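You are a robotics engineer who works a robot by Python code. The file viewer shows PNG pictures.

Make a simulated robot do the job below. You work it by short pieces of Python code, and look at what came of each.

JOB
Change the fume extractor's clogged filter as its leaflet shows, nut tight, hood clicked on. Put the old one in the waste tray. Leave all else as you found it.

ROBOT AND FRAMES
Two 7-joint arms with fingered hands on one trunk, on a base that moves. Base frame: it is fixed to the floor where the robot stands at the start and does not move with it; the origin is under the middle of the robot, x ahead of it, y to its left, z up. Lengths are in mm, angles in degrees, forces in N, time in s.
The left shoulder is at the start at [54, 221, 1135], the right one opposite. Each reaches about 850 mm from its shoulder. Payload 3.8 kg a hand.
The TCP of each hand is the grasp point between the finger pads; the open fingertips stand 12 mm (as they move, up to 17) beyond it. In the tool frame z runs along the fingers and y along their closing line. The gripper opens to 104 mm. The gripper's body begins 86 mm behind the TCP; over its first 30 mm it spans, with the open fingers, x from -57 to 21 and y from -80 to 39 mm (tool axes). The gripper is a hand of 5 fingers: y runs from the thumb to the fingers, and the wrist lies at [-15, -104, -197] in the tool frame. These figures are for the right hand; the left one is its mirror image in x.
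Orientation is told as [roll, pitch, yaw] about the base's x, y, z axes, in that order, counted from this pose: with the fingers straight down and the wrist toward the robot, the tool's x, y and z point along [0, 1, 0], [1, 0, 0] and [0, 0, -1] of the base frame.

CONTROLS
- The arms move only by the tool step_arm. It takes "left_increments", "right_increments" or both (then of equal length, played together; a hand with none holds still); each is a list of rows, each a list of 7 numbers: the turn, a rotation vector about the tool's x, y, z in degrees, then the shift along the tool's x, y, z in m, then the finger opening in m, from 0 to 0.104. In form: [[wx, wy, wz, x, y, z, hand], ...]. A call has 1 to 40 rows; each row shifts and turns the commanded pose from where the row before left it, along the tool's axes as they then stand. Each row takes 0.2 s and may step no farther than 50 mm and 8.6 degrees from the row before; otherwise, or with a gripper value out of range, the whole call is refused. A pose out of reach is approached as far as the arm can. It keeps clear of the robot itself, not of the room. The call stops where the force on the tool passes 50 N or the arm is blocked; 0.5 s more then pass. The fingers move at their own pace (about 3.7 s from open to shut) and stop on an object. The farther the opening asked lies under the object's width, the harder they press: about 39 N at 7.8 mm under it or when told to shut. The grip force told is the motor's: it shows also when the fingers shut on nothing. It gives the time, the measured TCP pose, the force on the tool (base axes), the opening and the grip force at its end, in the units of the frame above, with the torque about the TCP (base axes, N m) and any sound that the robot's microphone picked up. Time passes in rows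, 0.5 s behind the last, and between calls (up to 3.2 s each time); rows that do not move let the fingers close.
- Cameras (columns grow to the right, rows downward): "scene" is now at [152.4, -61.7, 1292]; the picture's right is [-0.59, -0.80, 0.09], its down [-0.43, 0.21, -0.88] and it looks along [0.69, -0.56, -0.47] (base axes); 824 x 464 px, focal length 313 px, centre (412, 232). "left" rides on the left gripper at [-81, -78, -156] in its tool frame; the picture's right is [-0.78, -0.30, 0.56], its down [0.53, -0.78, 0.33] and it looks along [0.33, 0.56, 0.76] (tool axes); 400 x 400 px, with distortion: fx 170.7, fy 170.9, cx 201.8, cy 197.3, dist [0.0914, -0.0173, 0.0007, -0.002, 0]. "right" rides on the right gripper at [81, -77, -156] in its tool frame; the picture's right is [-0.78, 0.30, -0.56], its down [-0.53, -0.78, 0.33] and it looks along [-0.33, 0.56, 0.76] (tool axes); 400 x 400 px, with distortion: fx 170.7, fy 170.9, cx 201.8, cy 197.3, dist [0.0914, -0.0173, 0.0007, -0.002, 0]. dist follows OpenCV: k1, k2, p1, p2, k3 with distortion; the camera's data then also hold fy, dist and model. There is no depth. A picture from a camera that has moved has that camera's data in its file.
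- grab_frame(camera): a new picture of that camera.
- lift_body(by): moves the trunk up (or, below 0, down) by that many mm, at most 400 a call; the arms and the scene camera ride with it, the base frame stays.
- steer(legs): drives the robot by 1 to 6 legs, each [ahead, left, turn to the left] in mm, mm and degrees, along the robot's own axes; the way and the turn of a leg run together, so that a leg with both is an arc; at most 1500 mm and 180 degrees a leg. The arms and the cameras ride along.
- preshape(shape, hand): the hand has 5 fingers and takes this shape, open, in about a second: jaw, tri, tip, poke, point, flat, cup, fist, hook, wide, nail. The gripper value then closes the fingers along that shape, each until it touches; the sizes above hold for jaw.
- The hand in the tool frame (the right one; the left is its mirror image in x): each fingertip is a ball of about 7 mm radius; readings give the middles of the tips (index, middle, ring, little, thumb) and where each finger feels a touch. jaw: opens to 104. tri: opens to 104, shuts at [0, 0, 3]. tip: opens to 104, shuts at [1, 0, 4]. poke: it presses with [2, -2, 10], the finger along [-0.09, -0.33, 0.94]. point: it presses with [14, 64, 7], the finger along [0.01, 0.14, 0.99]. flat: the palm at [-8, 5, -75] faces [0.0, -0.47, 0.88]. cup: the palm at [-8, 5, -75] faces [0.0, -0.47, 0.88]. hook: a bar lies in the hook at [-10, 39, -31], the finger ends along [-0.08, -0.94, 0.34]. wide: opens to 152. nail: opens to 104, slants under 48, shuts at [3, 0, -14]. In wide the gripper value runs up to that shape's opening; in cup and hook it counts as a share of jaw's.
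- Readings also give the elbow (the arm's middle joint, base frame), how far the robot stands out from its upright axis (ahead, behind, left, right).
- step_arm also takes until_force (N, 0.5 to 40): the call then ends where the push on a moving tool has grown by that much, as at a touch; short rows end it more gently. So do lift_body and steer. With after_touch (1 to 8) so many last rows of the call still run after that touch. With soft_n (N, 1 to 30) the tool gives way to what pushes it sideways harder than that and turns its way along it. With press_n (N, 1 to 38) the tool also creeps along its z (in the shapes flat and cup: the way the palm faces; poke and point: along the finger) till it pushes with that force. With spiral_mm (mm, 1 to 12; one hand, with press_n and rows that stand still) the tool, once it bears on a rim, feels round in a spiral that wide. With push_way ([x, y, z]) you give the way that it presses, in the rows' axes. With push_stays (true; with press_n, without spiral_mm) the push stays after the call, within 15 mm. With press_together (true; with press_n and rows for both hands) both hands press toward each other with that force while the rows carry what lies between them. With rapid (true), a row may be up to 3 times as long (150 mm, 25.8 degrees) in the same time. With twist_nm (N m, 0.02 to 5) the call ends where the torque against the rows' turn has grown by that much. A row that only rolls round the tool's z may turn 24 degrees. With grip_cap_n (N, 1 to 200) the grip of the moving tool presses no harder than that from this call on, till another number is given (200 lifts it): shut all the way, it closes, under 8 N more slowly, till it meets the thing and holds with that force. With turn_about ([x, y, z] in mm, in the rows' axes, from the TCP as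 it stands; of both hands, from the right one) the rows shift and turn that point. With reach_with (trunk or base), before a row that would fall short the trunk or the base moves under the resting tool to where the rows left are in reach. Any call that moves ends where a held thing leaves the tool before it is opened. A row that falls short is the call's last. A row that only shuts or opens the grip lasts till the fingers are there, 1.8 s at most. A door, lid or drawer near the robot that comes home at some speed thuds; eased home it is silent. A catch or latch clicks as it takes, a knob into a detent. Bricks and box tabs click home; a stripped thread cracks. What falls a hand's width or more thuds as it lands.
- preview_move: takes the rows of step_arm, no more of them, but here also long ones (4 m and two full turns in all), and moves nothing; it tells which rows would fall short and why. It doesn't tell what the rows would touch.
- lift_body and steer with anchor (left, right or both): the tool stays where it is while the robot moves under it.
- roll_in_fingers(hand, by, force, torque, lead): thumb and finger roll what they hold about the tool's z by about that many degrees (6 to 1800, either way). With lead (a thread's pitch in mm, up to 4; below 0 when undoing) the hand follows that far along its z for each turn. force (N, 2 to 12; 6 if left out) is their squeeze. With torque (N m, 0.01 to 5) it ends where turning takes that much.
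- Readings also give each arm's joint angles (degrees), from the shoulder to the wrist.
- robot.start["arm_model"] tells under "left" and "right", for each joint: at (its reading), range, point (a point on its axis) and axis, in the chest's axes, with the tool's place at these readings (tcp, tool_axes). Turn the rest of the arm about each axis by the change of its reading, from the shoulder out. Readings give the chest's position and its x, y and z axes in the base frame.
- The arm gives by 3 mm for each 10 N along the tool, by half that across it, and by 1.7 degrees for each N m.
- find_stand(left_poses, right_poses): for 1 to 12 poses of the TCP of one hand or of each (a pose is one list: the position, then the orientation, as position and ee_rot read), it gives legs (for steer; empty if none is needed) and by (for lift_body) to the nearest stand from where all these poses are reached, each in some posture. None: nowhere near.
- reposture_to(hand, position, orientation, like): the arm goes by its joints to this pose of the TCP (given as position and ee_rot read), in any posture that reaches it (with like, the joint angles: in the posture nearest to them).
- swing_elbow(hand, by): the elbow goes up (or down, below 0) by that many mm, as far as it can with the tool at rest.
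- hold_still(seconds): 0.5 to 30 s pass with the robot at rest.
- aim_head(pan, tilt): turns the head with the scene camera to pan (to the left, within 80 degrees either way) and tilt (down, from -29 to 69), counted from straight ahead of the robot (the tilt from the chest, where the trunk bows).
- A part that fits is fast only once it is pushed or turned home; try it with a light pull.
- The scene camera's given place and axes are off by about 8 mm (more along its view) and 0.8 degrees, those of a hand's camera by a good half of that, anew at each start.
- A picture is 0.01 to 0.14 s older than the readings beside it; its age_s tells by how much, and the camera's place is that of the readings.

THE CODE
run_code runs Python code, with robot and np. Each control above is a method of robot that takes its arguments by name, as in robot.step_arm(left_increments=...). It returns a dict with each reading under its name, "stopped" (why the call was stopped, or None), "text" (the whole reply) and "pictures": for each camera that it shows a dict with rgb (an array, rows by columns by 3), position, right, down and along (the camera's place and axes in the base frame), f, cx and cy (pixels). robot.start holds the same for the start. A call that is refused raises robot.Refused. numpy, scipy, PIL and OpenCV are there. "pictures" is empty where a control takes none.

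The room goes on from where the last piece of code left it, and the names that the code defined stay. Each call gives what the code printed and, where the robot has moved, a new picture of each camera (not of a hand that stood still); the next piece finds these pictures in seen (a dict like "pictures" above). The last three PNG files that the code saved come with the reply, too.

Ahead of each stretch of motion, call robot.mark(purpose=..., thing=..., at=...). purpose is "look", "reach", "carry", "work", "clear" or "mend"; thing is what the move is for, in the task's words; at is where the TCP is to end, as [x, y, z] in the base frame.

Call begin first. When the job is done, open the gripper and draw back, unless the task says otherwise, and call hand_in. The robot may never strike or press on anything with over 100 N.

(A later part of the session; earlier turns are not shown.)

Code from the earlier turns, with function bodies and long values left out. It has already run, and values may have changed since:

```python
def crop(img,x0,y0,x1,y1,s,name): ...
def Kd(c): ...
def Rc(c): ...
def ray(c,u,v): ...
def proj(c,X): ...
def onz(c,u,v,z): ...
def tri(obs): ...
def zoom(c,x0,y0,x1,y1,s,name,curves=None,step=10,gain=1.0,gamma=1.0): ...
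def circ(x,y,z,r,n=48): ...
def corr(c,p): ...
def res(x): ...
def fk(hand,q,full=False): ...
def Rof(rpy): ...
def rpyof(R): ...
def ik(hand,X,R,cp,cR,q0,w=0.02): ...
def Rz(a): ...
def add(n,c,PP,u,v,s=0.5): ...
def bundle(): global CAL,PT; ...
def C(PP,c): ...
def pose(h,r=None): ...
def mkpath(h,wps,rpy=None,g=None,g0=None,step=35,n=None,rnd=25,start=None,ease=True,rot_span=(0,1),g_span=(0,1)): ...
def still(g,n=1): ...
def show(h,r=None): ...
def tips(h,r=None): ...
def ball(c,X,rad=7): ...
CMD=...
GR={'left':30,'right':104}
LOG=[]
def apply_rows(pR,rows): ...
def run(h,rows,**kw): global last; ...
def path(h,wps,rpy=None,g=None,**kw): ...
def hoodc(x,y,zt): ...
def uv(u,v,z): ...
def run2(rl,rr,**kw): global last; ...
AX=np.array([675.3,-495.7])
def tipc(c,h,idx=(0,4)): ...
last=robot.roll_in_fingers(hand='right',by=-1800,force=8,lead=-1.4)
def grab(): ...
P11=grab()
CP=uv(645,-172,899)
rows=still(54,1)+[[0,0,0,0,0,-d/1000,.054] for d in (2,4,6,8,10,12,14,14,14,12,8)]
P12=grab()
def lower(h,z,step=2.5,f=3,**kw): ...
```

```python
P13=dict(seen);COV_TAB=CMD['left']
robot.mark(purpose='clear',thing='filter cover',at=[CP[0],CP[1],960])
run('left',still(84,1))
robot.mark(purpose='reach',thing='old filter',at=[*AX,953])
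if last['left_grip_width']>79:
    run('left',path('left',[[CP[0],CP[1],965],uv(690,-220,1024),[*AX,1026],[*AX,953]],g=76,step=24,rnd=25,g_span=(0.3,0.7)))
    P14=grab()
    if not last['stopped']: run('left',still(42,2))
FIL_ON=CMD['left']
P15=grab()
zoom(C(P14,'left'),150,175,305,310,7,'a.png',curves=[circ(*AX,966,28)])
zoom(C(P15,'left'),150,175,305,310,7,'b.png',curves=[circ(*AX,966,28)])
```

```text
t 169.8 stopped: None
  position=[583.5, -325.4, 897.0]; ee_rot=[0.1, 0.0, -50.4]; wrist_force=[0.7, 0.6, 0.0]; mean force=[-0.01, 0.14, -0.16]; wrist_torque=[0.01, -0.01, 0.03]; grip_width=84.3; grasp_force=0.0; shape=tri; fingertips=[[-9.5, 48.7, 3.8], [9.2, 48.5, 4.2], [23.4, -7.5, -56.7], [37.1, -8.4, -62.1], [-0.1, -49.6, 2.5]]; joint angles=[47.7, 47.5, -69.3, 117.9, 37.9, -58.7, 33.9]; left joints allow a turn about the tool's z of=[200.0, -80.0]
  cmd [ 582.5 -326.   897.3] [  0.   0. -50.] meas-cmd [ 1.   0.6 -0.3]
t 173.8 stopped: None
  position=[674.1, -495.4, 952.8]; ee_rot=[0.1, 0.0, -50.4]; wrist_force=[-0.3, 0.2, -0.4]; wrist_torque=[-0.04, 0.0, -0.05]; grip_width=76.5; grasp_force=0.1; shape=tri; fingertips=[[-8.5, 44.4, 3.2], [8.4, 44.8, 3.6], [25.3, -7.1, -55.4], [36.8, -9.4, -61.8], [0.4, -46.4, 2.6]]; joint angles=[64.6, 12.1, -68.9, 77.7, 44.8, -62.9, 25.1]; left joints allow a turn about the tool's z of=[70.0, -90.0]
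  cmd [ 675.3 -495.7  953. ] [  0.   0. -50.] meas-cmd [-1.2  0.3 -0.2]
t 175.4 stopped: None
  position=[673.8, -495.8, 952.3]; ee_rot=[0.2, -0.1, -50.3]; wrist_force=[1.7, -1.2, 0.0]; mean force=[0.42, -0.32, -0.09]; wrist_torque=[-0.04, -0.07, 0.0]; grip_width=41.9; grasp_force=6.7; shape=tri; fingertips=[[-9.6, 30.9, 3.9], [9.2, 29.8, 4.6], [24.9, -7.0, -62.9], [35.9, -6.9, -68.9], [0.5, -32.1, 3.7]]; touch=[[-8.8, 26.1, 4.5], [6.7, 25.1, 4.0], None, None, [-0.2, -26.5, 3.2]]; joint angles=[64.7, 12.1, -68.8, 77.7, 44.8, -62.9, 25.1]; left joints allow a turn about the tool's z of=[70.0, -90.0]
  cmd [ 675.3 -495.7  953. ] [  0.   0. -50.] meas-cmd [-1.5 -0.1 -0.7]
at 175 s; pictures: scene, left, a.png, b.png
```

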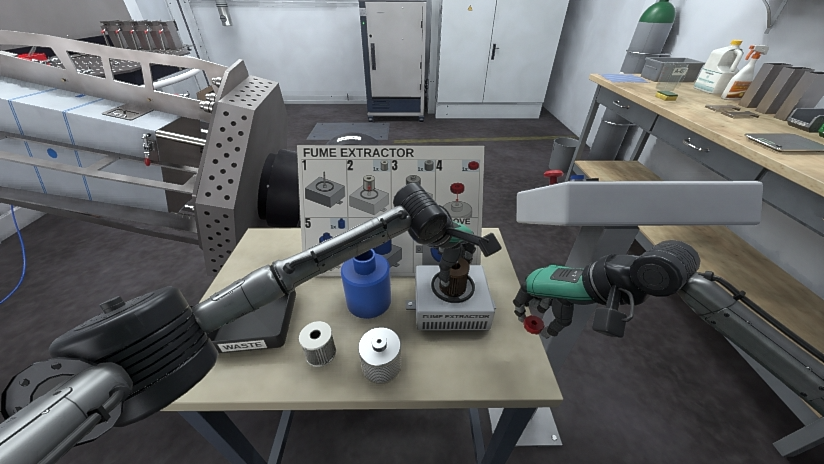

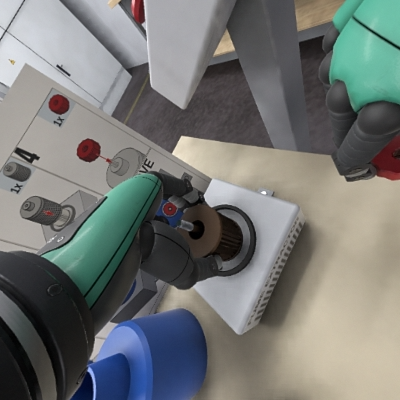

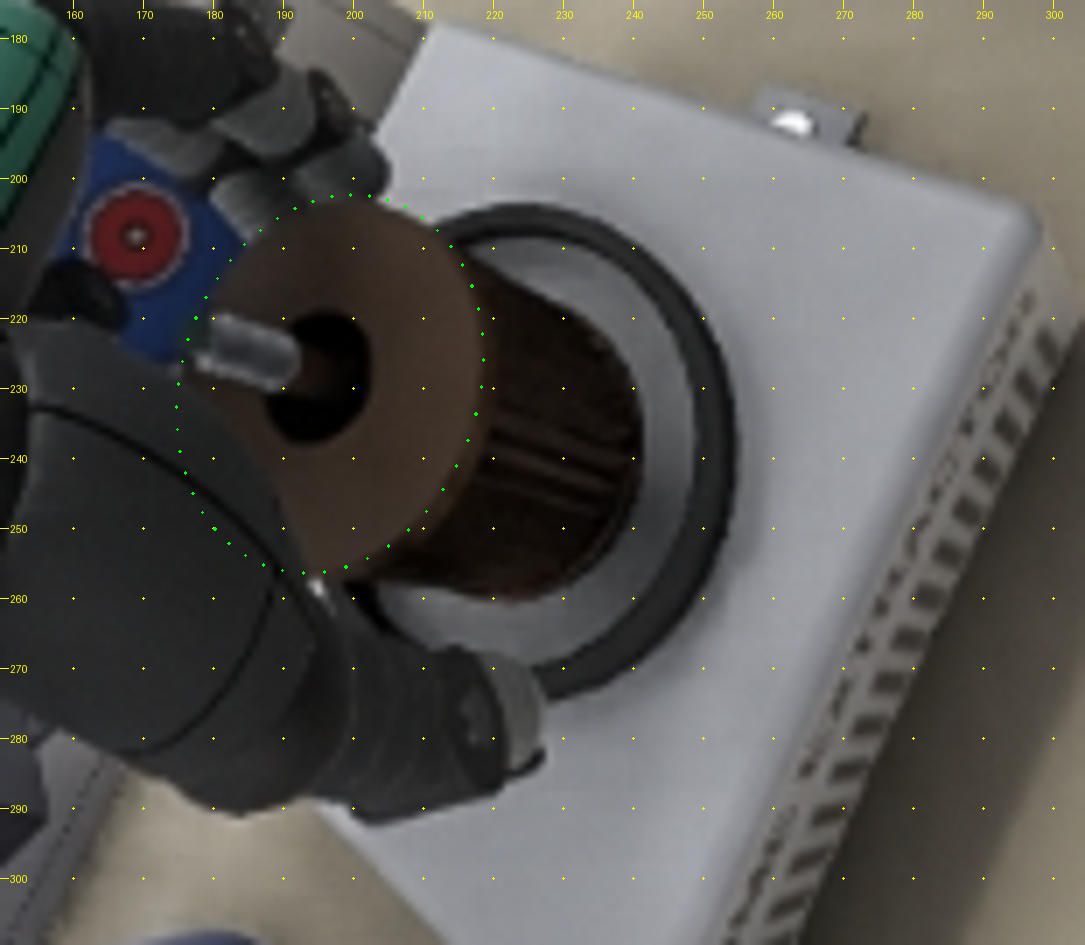

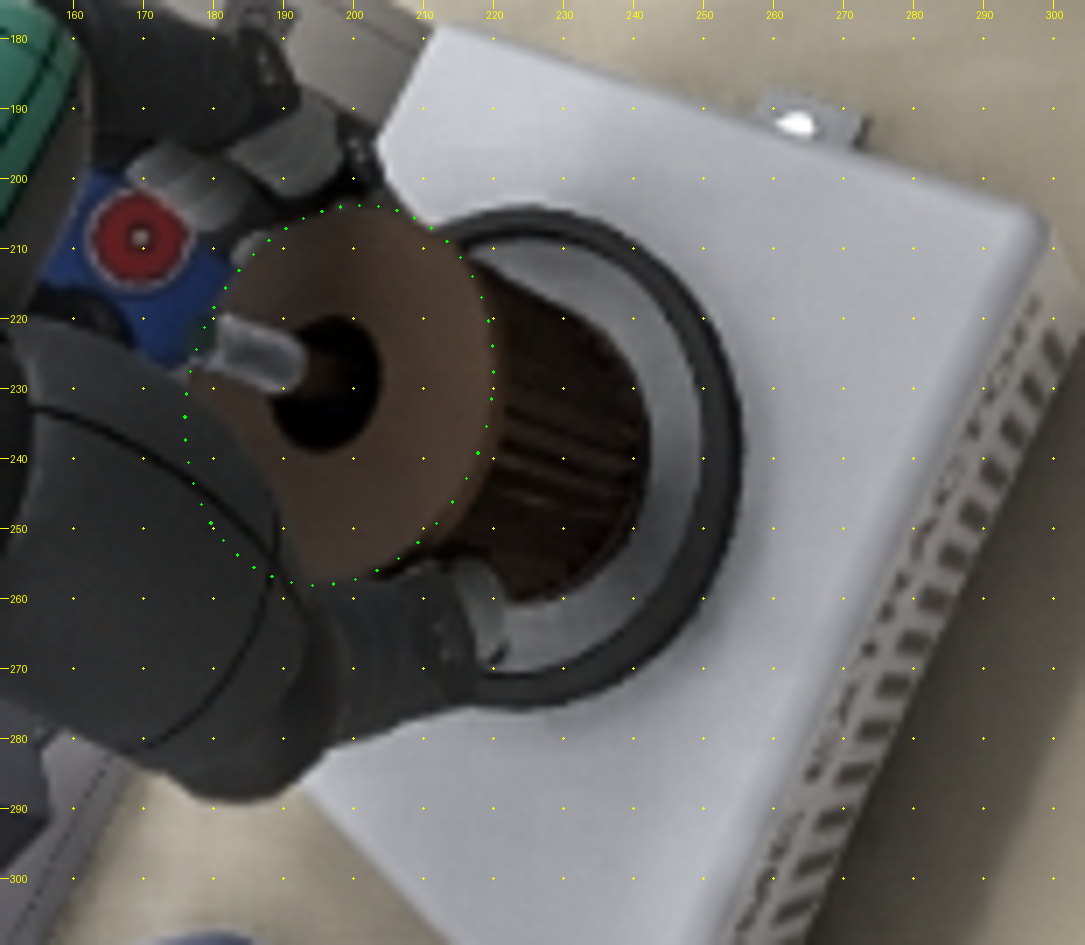

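```python
TR=np.array([741.5,-94.6,897])
robot.mark(purpose='carry',thing='old filter',at=TR.tolist())
run('left',still(39,1)+[[0,0,0,0,0,-d/1000,.039] for d in (2,4,6,8)])
Pq=grab()
a=P15['left']['rgb'][205:255,200:240].astype(float);b=Pq['left']['rgb'][205:255,200:240].astype(float)
print('diff',np.abs(a-b).mean())
rows=path('left',[[*AX,1062],[TR[0],TR[1],1058],[TR[0],TR[1],908]],[0,0,-35],step=30,rnd=28,rot_span=(0.25,0.8))
pv=robot.preview_move(left_increments=rows)['text'];print(pv)
if not last['stopped'] and np.abs(a-b).mean()<12 and abs(last['left_wrist_force'][2])<3 and 'every row is in reach' in pv:
    run('left',rows)
    if not last['stopped']: lower('left',888)
```

```text
t 177.2 stopped: None
  position=[673.5, -495.5, 972.1]; ee_rot=[0.2, 0.0, -50.3]; wrist_force=[0.3, 0.3, -1.1]; wrist_torque=[-0.02, 0.01, -0.01]; grip_width=43.9; grasp_force=29.4; shape=tri; fingertips=[[-9.1, 30.0, 4.1], [9.5, 28.0, 3.5], [25.2, -4.0, -65.7], [36.8, -4.9, -71.5], [0.1, -33.3, 3.0]]; touch=[[-9.3, 26.1, 3.7], [7.0, 24.2, 3.7], None, None, [-0.9, -28.8, 3.2]]; joint angles=[66.9, 12.7, -69.0, 79.1, 46.6, -64.7, 25.8]; left joints allow a turn about the tool's z of=[70.0, -90.0]
  cmd [ 675.3 -495.7  973. ] [  0.   0. -50.] meas-cmd [-1.8  0.2 -0.9]
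diff 11.759666666666666
every row is in reach
left fingertips at the last pose, as now bent (base frame): [[763.0, -119.0, 904.0], [771.0, -103.0, 904.0], [754.0, -72.0, 972.0], [760.0, -61.0, 979.0], [716.0, -75.0, 904.0]]
t 182.2 stopped: None
  position=[743.0, -95.0, 906.9]; ee_rot=[0.1, 0.0, -35.4]; wrist_force=[-0.1, -0.2, -1.1]; wrist_torque=[0.01, 0.02, -0.03]; grip_width=41.3; grasp_force=21.7; shape=tri; fingertips=[[-10.0, 29.1, 3.6], [9.5, 28.0, 3.5], [25.2, -4.0, -65.7], [36.8, -4.9, -71.5], [0.1, -33.3, 3.0]]; touch=[[-8.8, 24.9, 3.9], [7.1, 24.0, 3.7], None, None, [-0.8, -28.1, 3.2]]; joint angles=[43.4, 67.3, -53.7, 96.2, 68.9, -44.7, 4.3]; left joints allow a turn about the tool's z of=[110.0, -190.0]
  cmd [741.5 -94.6 908. ] [  0.   0. -35.] meas-cmd [ 1.5 -0.4 -1.1]
t 184.1 stopped: stopped in row 7 (left hand): the force on the tool changed by as much as was asked; the commanded pose now lies on the row's line, as far along as the tool got
  position=[743.9, -95.2, 896.0]; ee_rot=[0.3, 0.0, -35.5]; wrist_force=[0.1, -0.3, -0.5]; wrist_torque=[0.02, -0.02, 0.01]; grip_width=42.4; grasp_force=20.0; shape=tri; fingertips=[[-9.0, 28.4, 4.4], [9.5, 28.0, 3.5], [25.2, -4.0, -65.7], [36.8, -4.9, -71.5], [0.1, -33.3, 3.0]]; touch=[[-8.5, 24.9, 3.4], [7.8, 24.4, 4.3], None, None, [-1.4, -27.7, 3.1]]; joint angles=[42.7, 66.6, -54.0, 95.2, 68.4, -43.8, 4.0]; left joints allow a turn about the tool's z of=[110.0, -190.0]; stopped in row 7 (left hand)=the force on the tool changed by as much as was asked; the commanded pose now lies on the row's line, as far along as the tool got
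  cmd [743.9 -95.2 896. ] [  0.3   0.  -35.5] meas-cmd [0. 0. 0.]
at 184 s; pictures: scene, right, left
```

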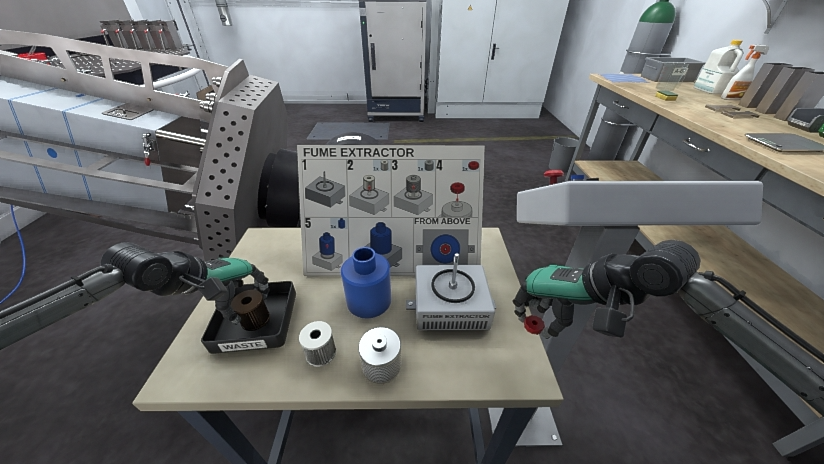

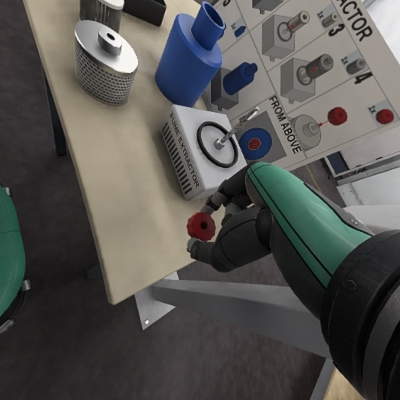

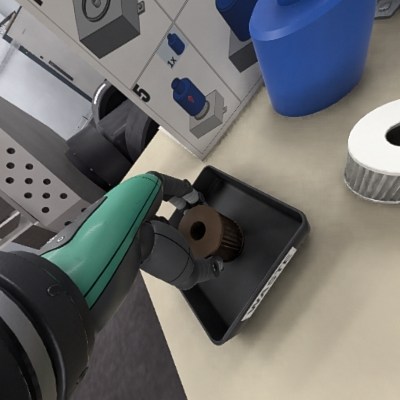

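```python
P16=dict(seen)
F=np.array([630.6,-220.6,894])
robot.mark(purpose='clear',thing='old filter',at=[TR[0],TR[1],945])
run('left',still(72,1))
robot.mark(purpose='reach',thing='new filter',at=F.tolist())
if last['left_grip_width']>66:
    run('left',path('left',[[TR[0],TR[1],948],[F[0],F[1],948],F],[0,0,-50],g=76,step=22,rnd=20,rot_span=(0.15,0.8)))
P17=grab()
zoom(C(P17,'left'),150,175,305,310,7,'a.png',curves=[circ(F[0],F[1],907,28)])
zoom(C(P16,'right'),185,95,275,175,12,'b.png',curves=[circ(*AX,994,4,12),circ(*AX,908,9,12)])
zoom(C(P16,'scene'),420,240,490,310,14,'c.png',curves=[circ(*AX,994,4,12),circ(*AX,908,9,12)])
```

```text
t 185.8 stopped: None
  position=[743.9, -95.2, 895.6]; ee_rot=[0.3, 0.0, -35.6]; wrist_force=[-0.9, 0.5, -0.2]; mean force=[0.13, -0.23, 0.1]; wrist_torque=[0.0, -0.02, 0.01]; grip_width=73.3; grasp_force=0.1; shape=tri; fingertips=[[-8.6, 43.5, 3.2], [9.1, 42.0, 4.0], [24.9, -5.8, -55.6], [36.1, -7.9, -62.5], [0.1, -43.8, 3.3]]; joint angles=[42.7, 66.5, -54.0, 95.2, 68.4, -43.7, 4.0]; left joints allow a turn about the tool's z of=[110.0, -190.0]
  cmd [741.5 -94.6 896. ] [  0.   0. -35.] meas-cmd [ 2.4 -0.6 -0.4]
t 189.0 stopped: None
  position=[631.6, -221.2, 892.5]; ee_rot=[0.4, -0.2, -50.0]; wrist_force=[-0.3, -0.5, -1.0]; wrist_torque=[0.0, 0.01, 0.0]; grip_width=76.9; grasp_force=0.0; shape=tri; fingertips=[[-9.0, 44.7, 4.3], [8.3, 45.1, 4.8], [24.4, -7.4, -56.6], [36.1, -7.9, -62.5], [0.1, -46.4, 2.6]]; joint angles=[38.6, 62.2, -56.7, 115.8, 52.8, -48.9, 15.5]; left joints allow a turn about the tool's z of=[180.0, -150.0]
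  cmd [ 630.6 -220.6  894. ] [  0.   0. -50.] meas-cmd [ 1.  -0.6 -1.5]
at 189 s; pictures: scene, left, a.png, b.png, c.png
```

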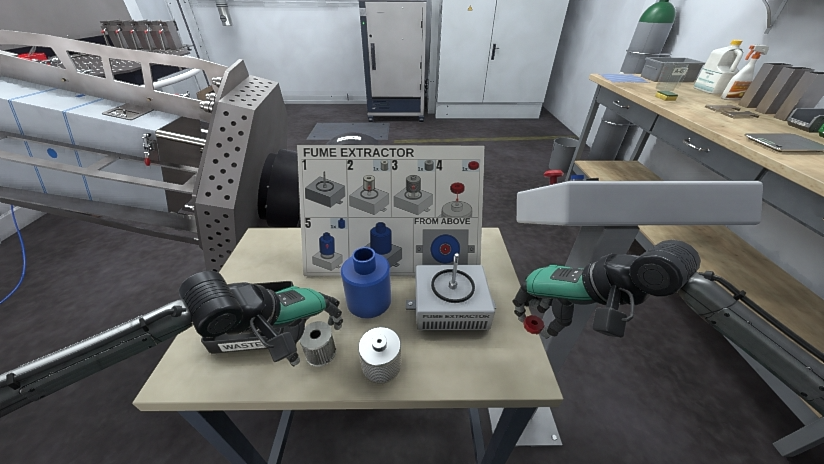

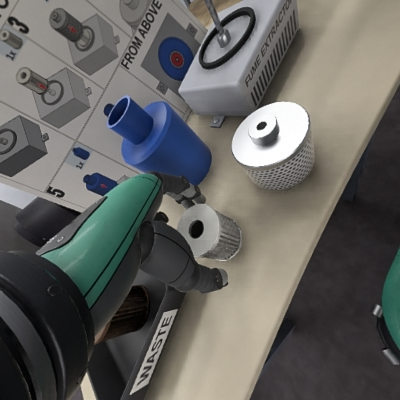

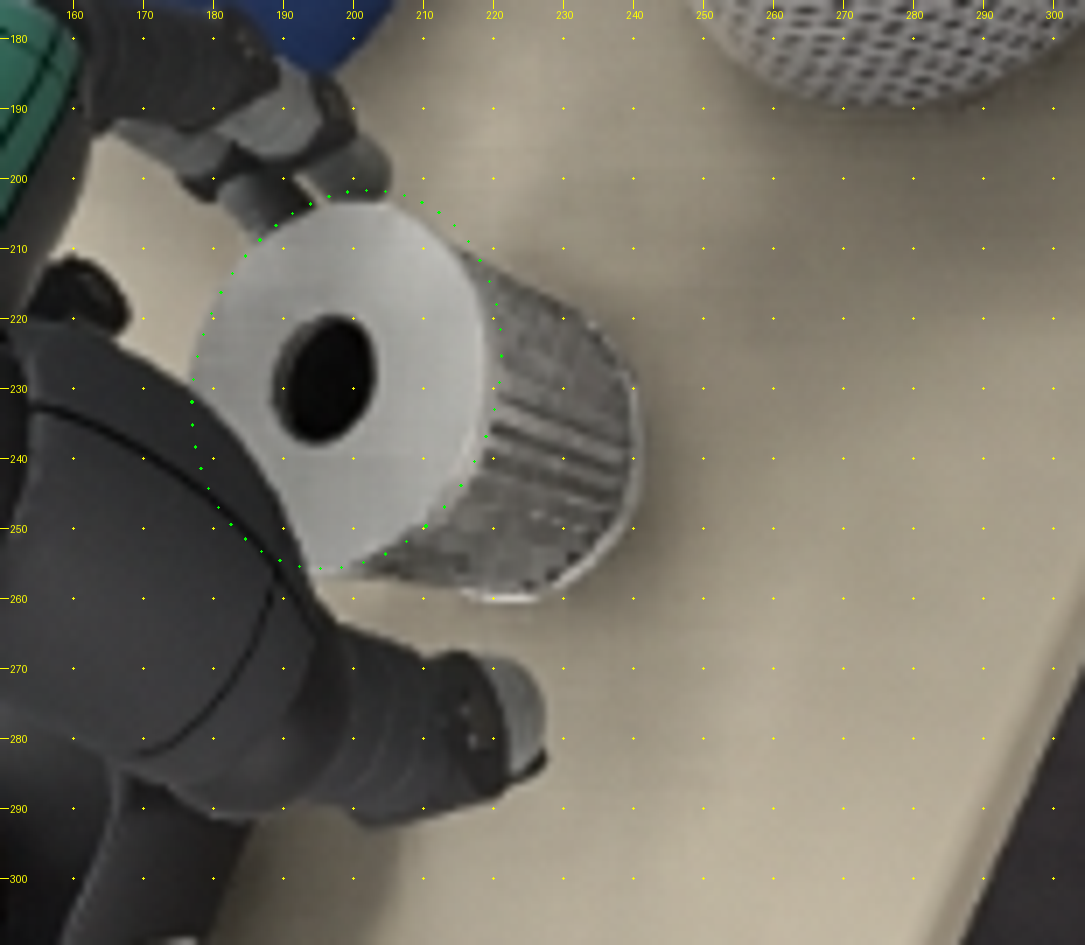

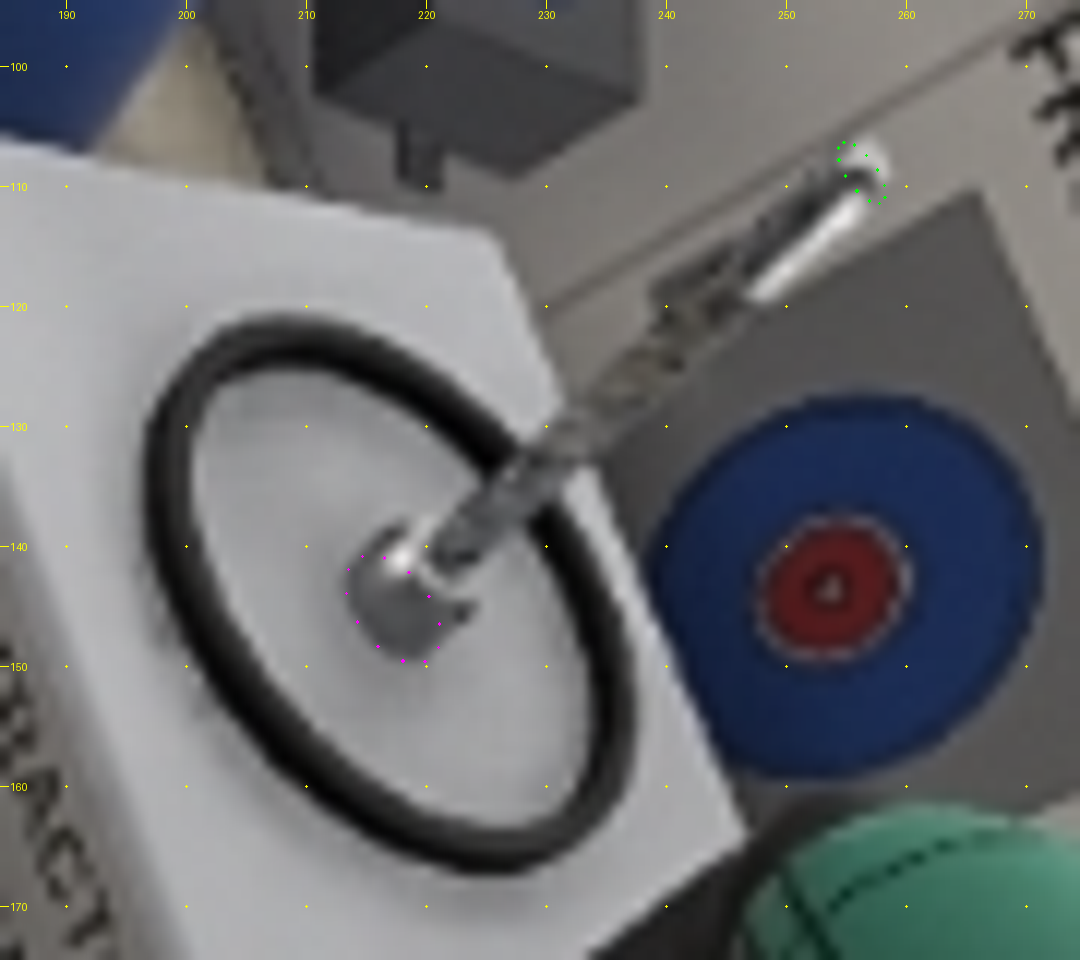

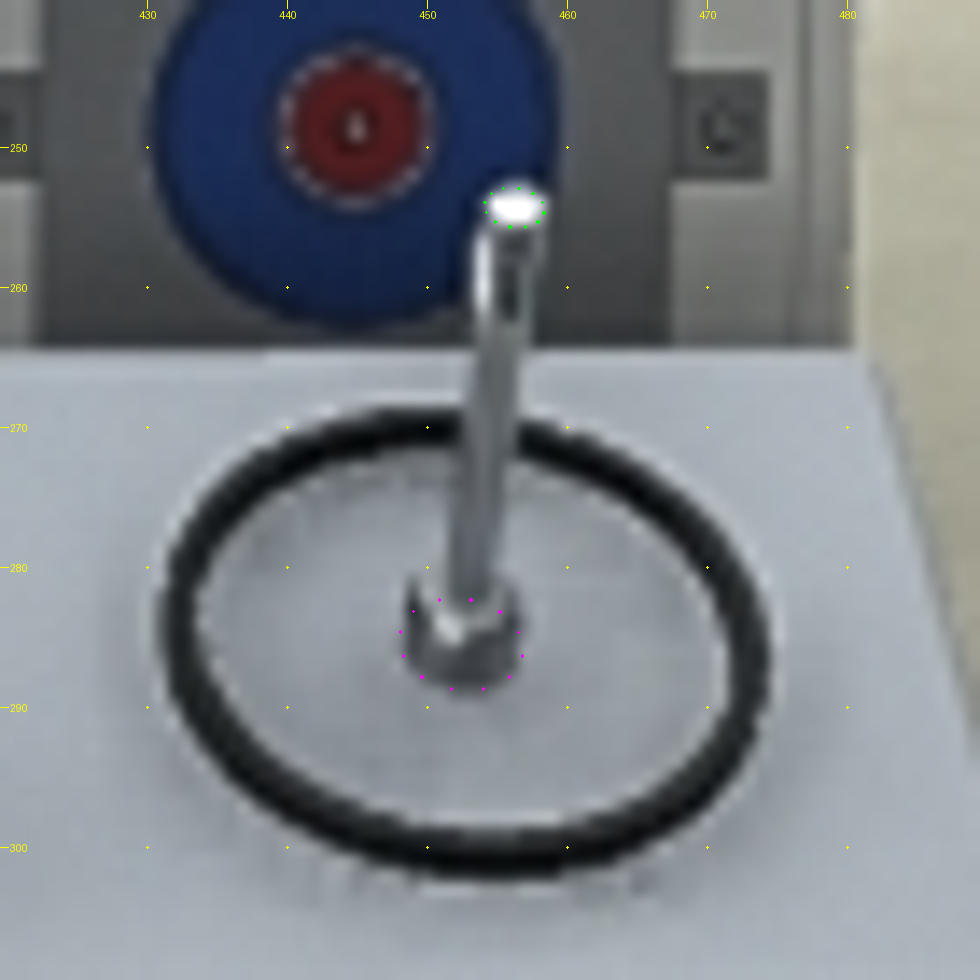

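```python
run('left',still(40,2))
robot.mark(purpose='carry',thing='new filter',at=[*AX,953])
if last['left_grasp_force']>5:
    run('left',path('left',[[F[0],F[1],1025],uv(700,-160,1066),[*AX,1068],[*AX,1046]],step=27,rnd=40))
P18=grab()
zoom(C(P18,'left'),150,175,305,310,7,'a.png',curves=[circ(*AX,1059,28)])
zoom(C(P18,'right'),185,30,340,175,8,'b.png',curves=[circ(*AX,994,4,12),circ(*AX,1001,28),circ(*AX,1059,28)])
zoom(C(P18,'scene'),420,200,500,310,10,'c.png',curves=[circ(*AX,994,4,12),circ(*AX,1001,28),circ(*AX,1059,28)])
```

```text
t 190.7 stopped: None
  position=[631.7, -221.2, 892.8]; ee_rot=[0.4, -0.3, -50.0]; wrist_force=[-0.6, 0.6, -0.9]; mean force=[0.12, -0.07, 0.03]; wrist_torque=[-0.01, -0.01, 0.01]; grip_width=40.0; grasp_force=7.2; shape=tri; fingertips=[[-8.4, 29.7, 4.6], [7.6, 28.5, 4.5], [25.4, -6.9, -63.7], [36.3, -6.3, -68.5], [-0.7, -32.3, 3.5]]; touch=[[-8.8, 25.1, 3.3], [6.2, 24.5, 4.8], None, None, [-1.3, -28.1, 2.9]]; joint angles=[38.6, 62.2, -56.7, 115.8, 52.8, -48.9, 15.5]; left joints allow a turn about the tool's z of=[180.0, -150.0]
  cmd [ 630.6 -220.6  894. ] [  0.   0. -50.] meas-cmd [ 1.1 -0.6 -1.2]
t 194.8 stopped: None
  position=[672.7, -495.3, 1045.3]; ee_rot=[0.4, 0.0, -50.6]; wrist_force=[0.6, -0.4, -1.2]; wrist_torque=[0.0, -0.01, -0.03]; grip_width=43.6; grasp_force=16.4; shape=tri; fingertips=[[-8.1, 28.5, 3.6], [8.5, 27.9, 4.3], [24.8, -3.8, -65.2], [37.0, -5.1, -69.7], [-0.7, -32.3, 3.5]]; touch=[[-8.1, 25.3, 4.1], [7.4, 24.6, 4.5], None, None, [-1.0, -29.5, 3.4]]; joint angles=[71.5, 11.5, -63.4, 81.2, 49.6, -73.3, 24.3]; left joints allow a turn about the tool's z of=[70.0, -100.0]
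  cmd [ 675.3 -495.7 1046. ] [  0.   0. -50.] meas-cmd [-2.6  0.4 -0.7]
at 195 s; pictures: scene, left, a.png, b.png, c.png
```

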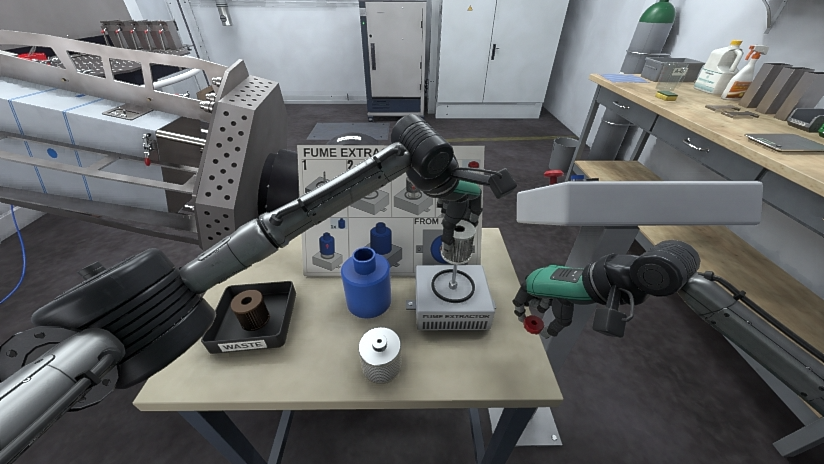

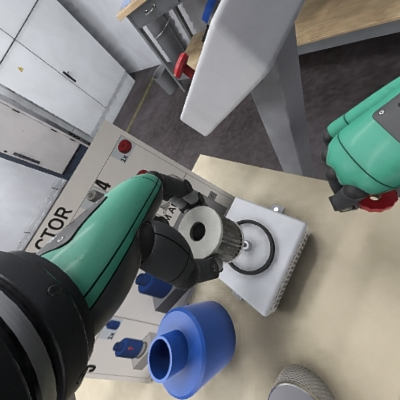

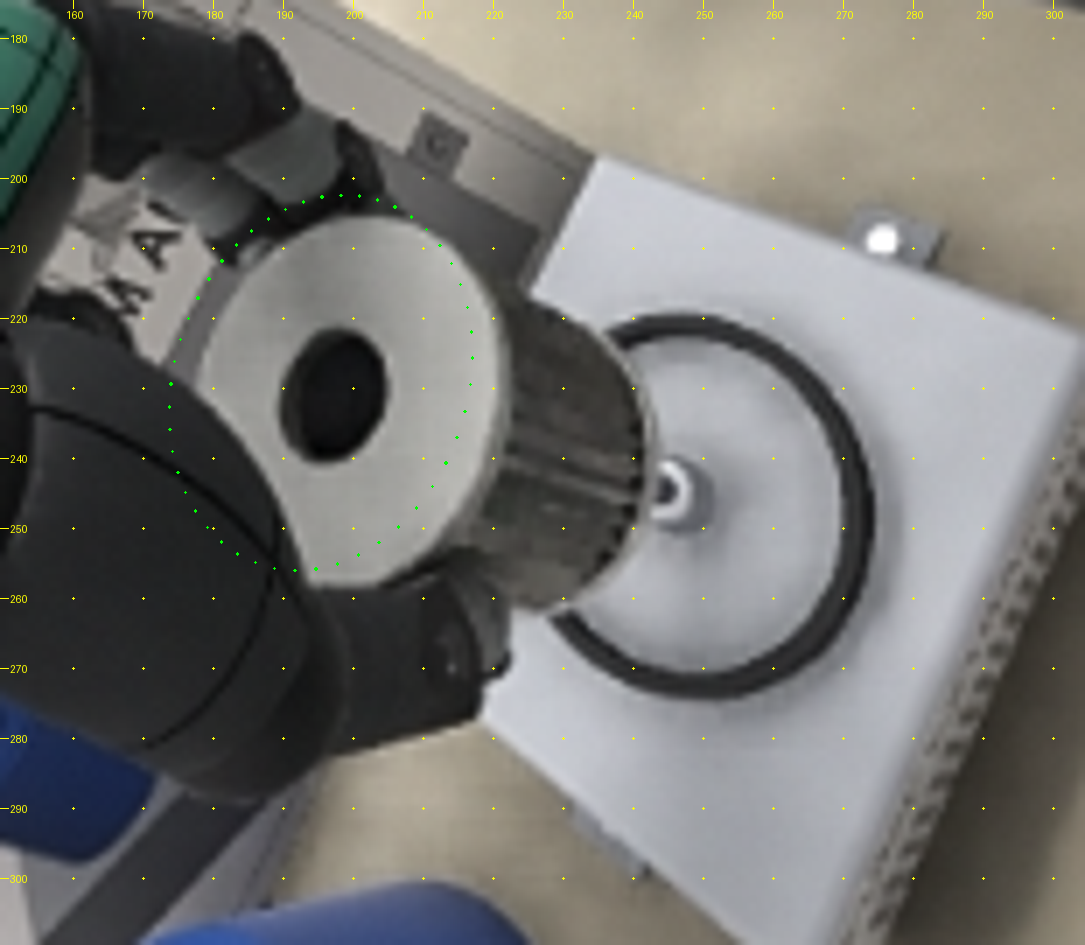

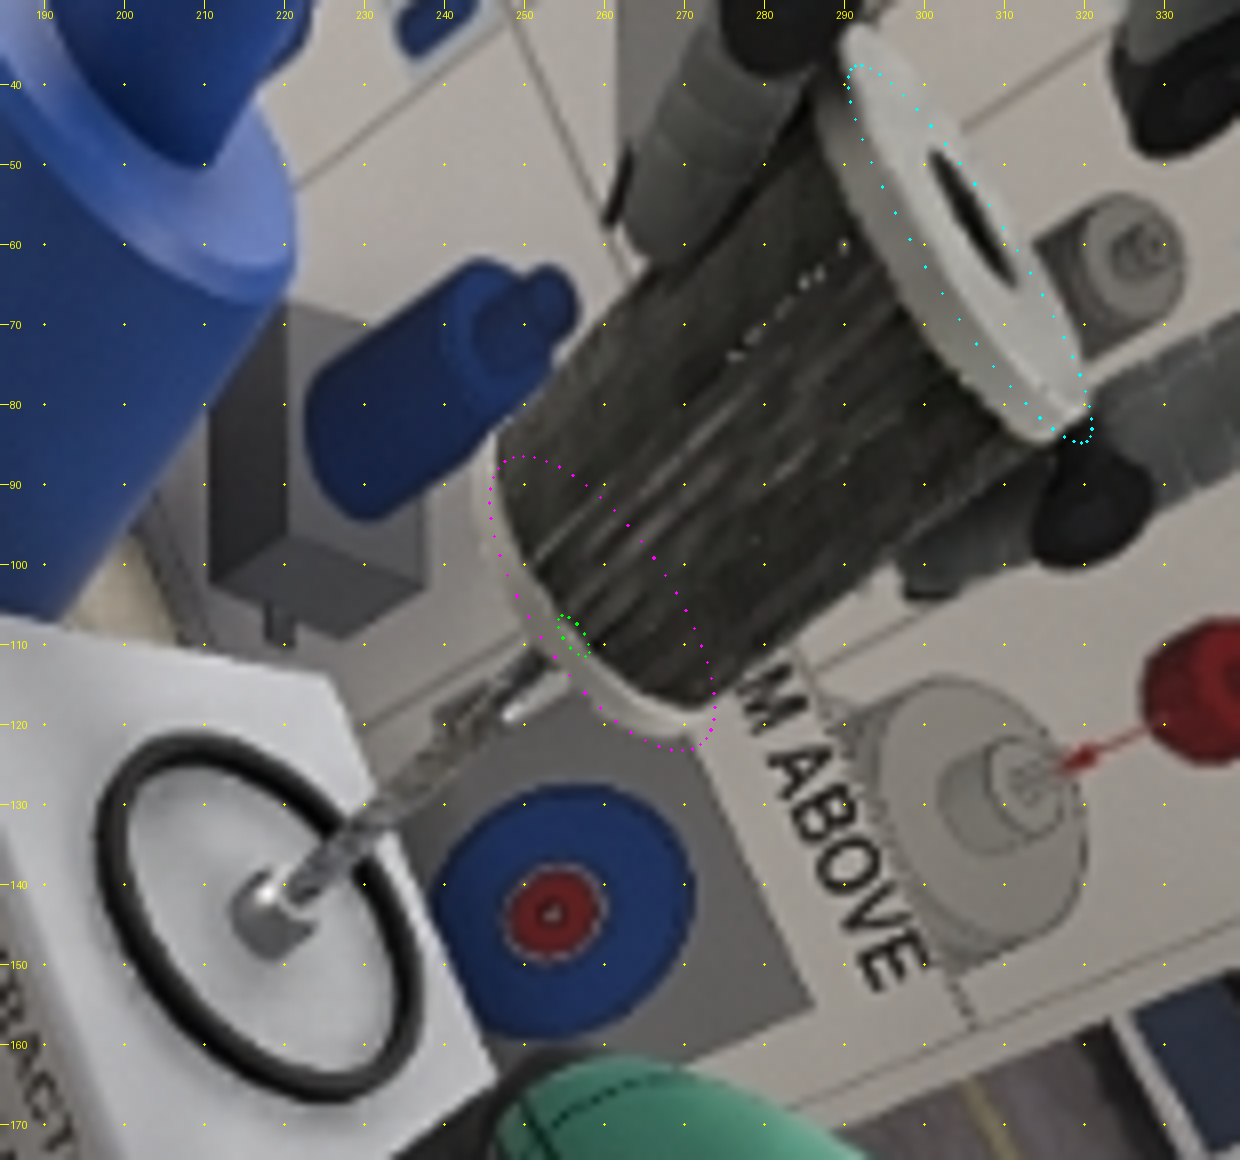

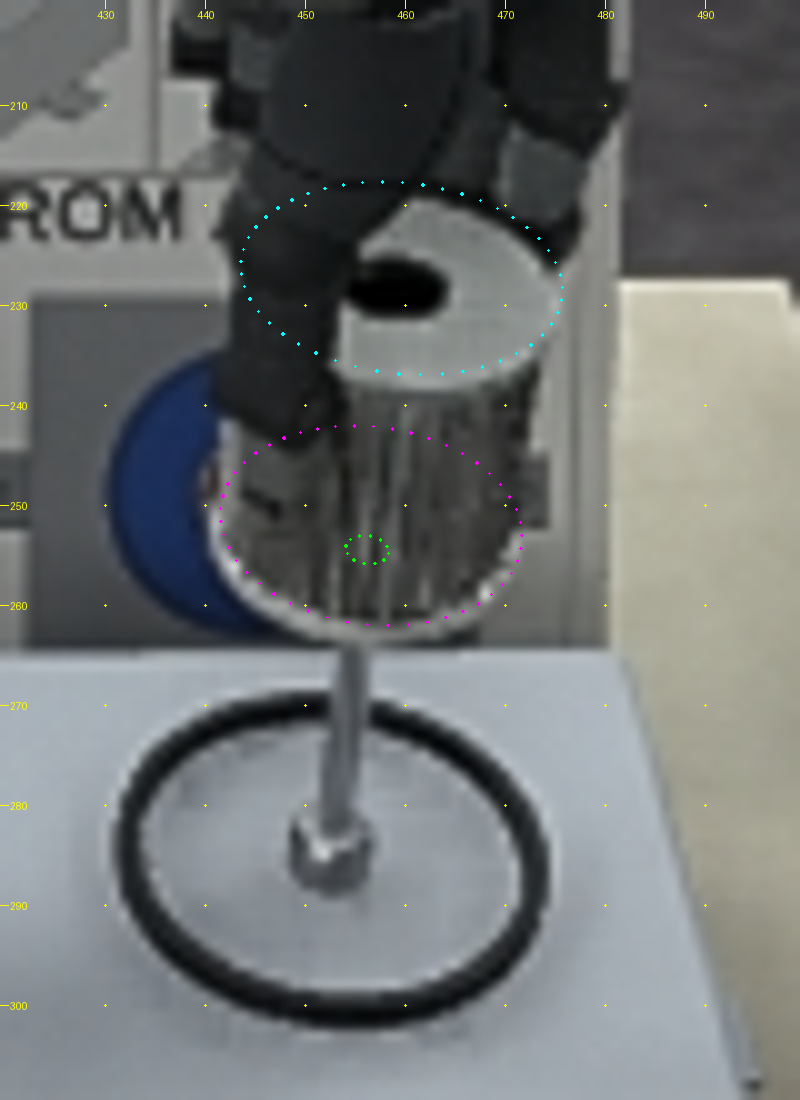

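```python
print(tri([(C(P18,'left'),197.2,231),(C(P18,'right'),306.2,56.7),(C(P18,'scene'),459.2,228.3)]))
print(tri([(C(P18,'right'),306.2,56.7),(C(P18,'scene'),459.2,228.3)]))
print('stud top',tri([(C(P16,'right'),256.6,108.2),(C(P16,'scene'),456.3,254.2)]))
print('old filter top',tri([(C(P12,'right'),241.8,121.6),(C(P14,'left'),195.2,228.5)]))
print('boss top',tri([(C(P18,'left'),244.2,244.3),(C(P16,'right'),221,141.4),(C(P16,'scene'),452.9,282)]))
print(LOG[-12:])
def filc(x,y,z): return [circ(x,y,z,27.5),circ(x,y,z-58.5,27.5)]
X=tri([(C(P18,'left'),197.2,231),(C(P18,'right'),306.2,56.7),(C(P18,'scene'),459.2,228.3)])[0]
zoom(C(P18,'left'),150,175,305,310,7,'a.png',curves=filc(*X))
zoom(C(P18,'right'),185,30,340,175,8,'b.png',curves=filc(*X))
zoom(C(P18,'scene'),420,200,500,310,10,'c.png',curves=filc(*X))
```

```text
(array([ 668.8, -492.9, 1061.2]), [0.7, 0.5, 0.7])
(array([ 669.7, -492.8, 1061.1]), [0.4, 0.4])
stud top (array([ 674.6, -495.4,  995. ]), [0.0, 0.0])
old filter top (array([ 672.8, -495.2,  968.9]), [0.4, 0.4])
boss top (array([ 673.6, -495.8,  919.9]), [0.9, 0.2, 0.7])
[('left', 166.3, array([ 582.5, -326. ,  908. ]), array([ 582.3, -325.1,  907.2]), None), ('left', 168.3, array([ 583.4, -325.3,  897.3]), array([ 583.4, -325.3,  897.3]), "stopped in row 7 (left hand): the force on the tool changed by as much as was asked; the commanded pose now lies on the row's line, as far along as the tool got"), ('left', 169.8, array([ 582.5, -326. ,  897.3]), array([ 583.5, -325.4,  897. ]), None), ('left', 173.8, array([ 675.3, -495.7,  953. ]), array([ 674.1, -495.4,  952.8]), None), ('left', 175.4, array([ 675.3, -495.7,  953. ]), array([ 673.8, -495.8,  952.3]), None), ('left', 177.2, array([ 675.3, -495.7,  973. ]), array([ 673.5, -495.5,  972.1]), None), ('left',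 182.2, array([741.5, -94.6, 908. ]), array([743. , -95. , 906.9]), None), ('left', 184.1, array([743.9, -95.2, 896. ]), array([743.9, -95.2, 896. ]), "stopped in row 7 (left hand): the force on the tool changed by as much as was asked; the commanded pose now lies on the row's line, as far along as the tool got"), ('left', 185.8, array([741.5, -94.6, 896. ]), array([743.9, -95.2, 895.6]), None), ('left', 189.0, array([ 630.6, -220.6,  894. ]), array([ 631.6, -221.2,  892.5]), None), ('left', 190.7, array([ 630.6, -220.6,  894. ]), array([ 631.7, -221.2,  892.8]), None), ('left', 194.8, array([ 675.3, -495.7, 1046. ]), array([ 672.7, -495.3, 1045.3]), None)]
at 195 s; pictures: a.png, b.png, c.png
```

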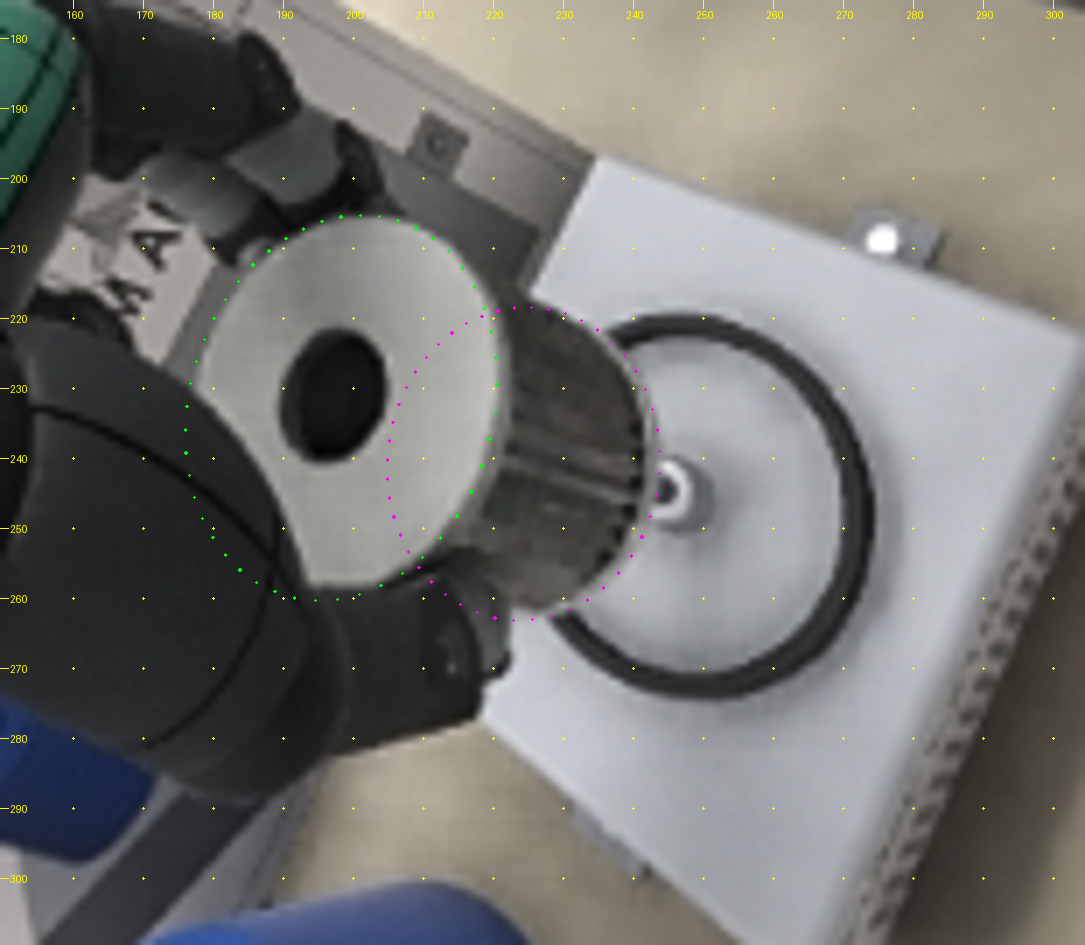

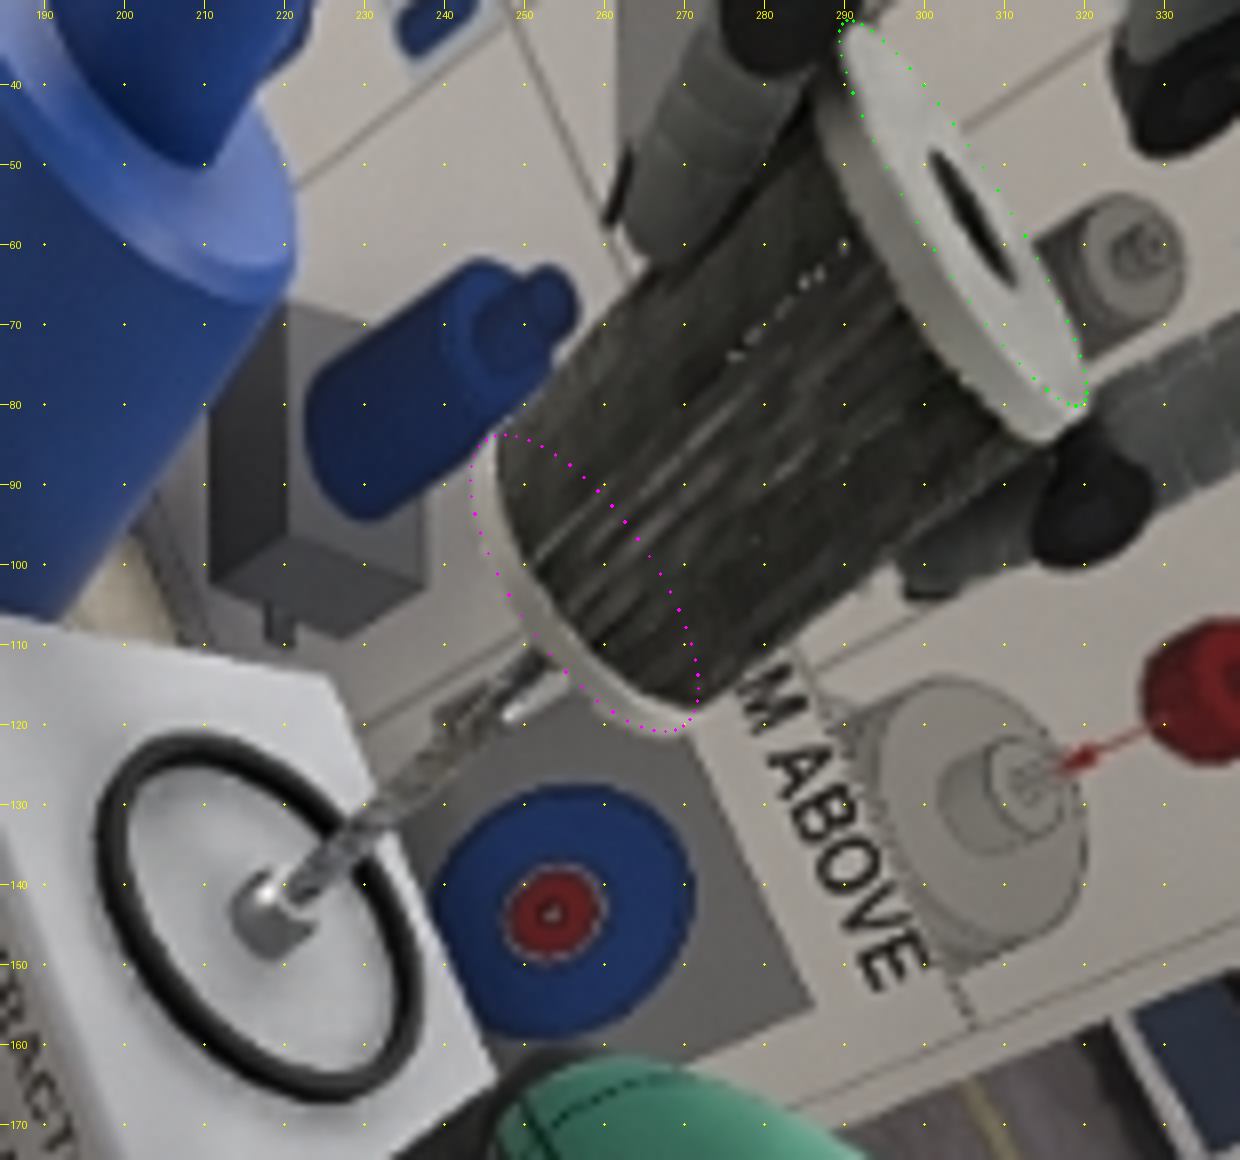

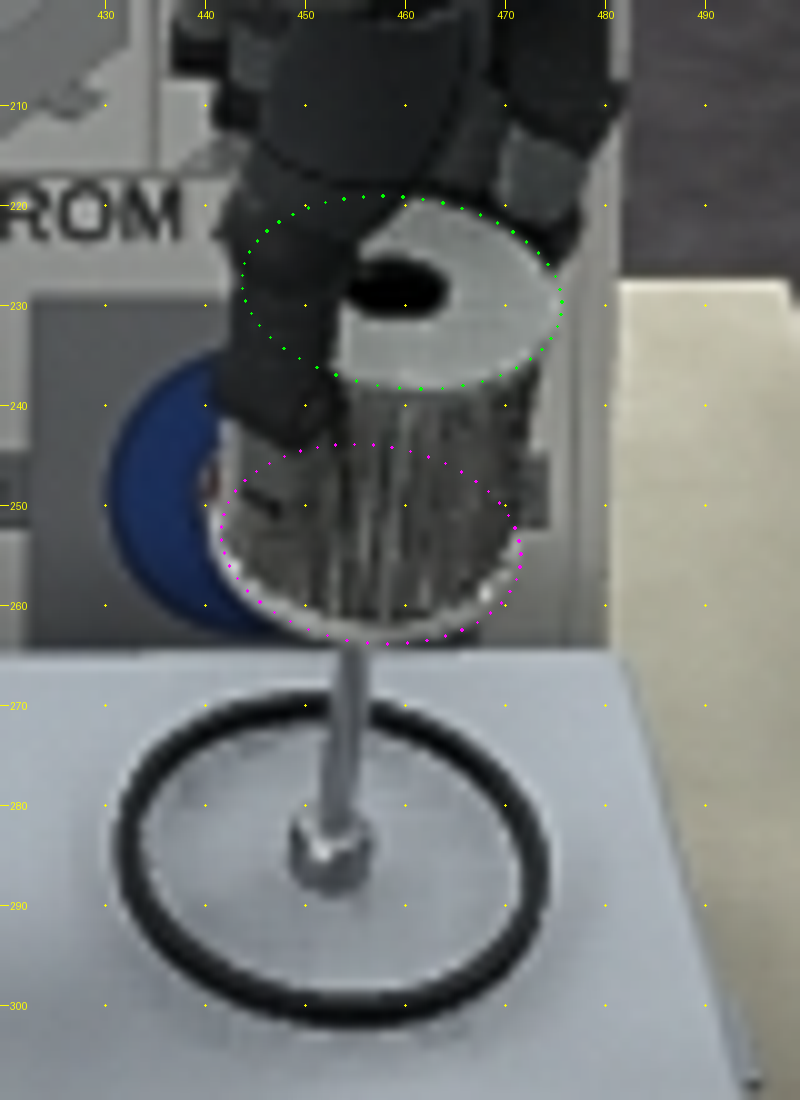

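```python
CMD['left']=(np.array([673.1,-495.4,1045.3]),Rof([0.28,-0.08,-50.4]))
T=CMD['left'][0][:2]+[4.6,-2.6]
robot.mark(purpose='carry',thing='new filter',at=[*T,952])
r1=path('left',[[*T,1042]],n=1)
r2_=path('left',[[*T,970]],start=apply_rows(CMD['left'],r1),step=11)
run('left',r1+r2_)
P19=grab()
zoom(C(P19,'left'),150,175,305,310,7,'a.png',curves=filc(674.4,-495.5,986))
zoom(C(P19,'right'),185,75,295,175,10,'b.png',curves=filc(674.4,-495.5,986))
zoom(C(P19,'scene'),420,230,500,310,12,'c.png',curves=filc(674.4,-495.5,986))
```

```text
t 197.8 stopped: None
  position=[678.1, -497.4, 971.6]; ee_rot=[0.4, -0.1, -50.6]; wrist_force=[-0.1, -0.4, -0.5]; wrist_torque=[-0.02, -0.03, -0.01]; grip_width=43.4; grasp_force=16.9; shape=tri; fingertips=[[-8.1, 28.5, 3.6], [8.5, 27.9, 4.3], [24.8, -3.8, -65.2], [37.0, -5.1, -69.7], [-0.7, -32.3, 3.5]]; touch=[[-7.3, 25.2, 4.6], [6.6, 23.9, 4.3], None, None, [-1.6, -28.2, 3.2]]; joint angles=[66.2, 11.5, -67.4, 77.4, 46.0, -65.0, 23.9]; left joints allow a turn about the tool's z of=[70.0, -90.0]
  cmd [ 677.7 -498.   970. ] [  0.3  -0.1 -50.4] meas-cmd [0.4 0.6 1.6]
at 198 s; pictures: scene, left, a.png, b.png, c.png
```

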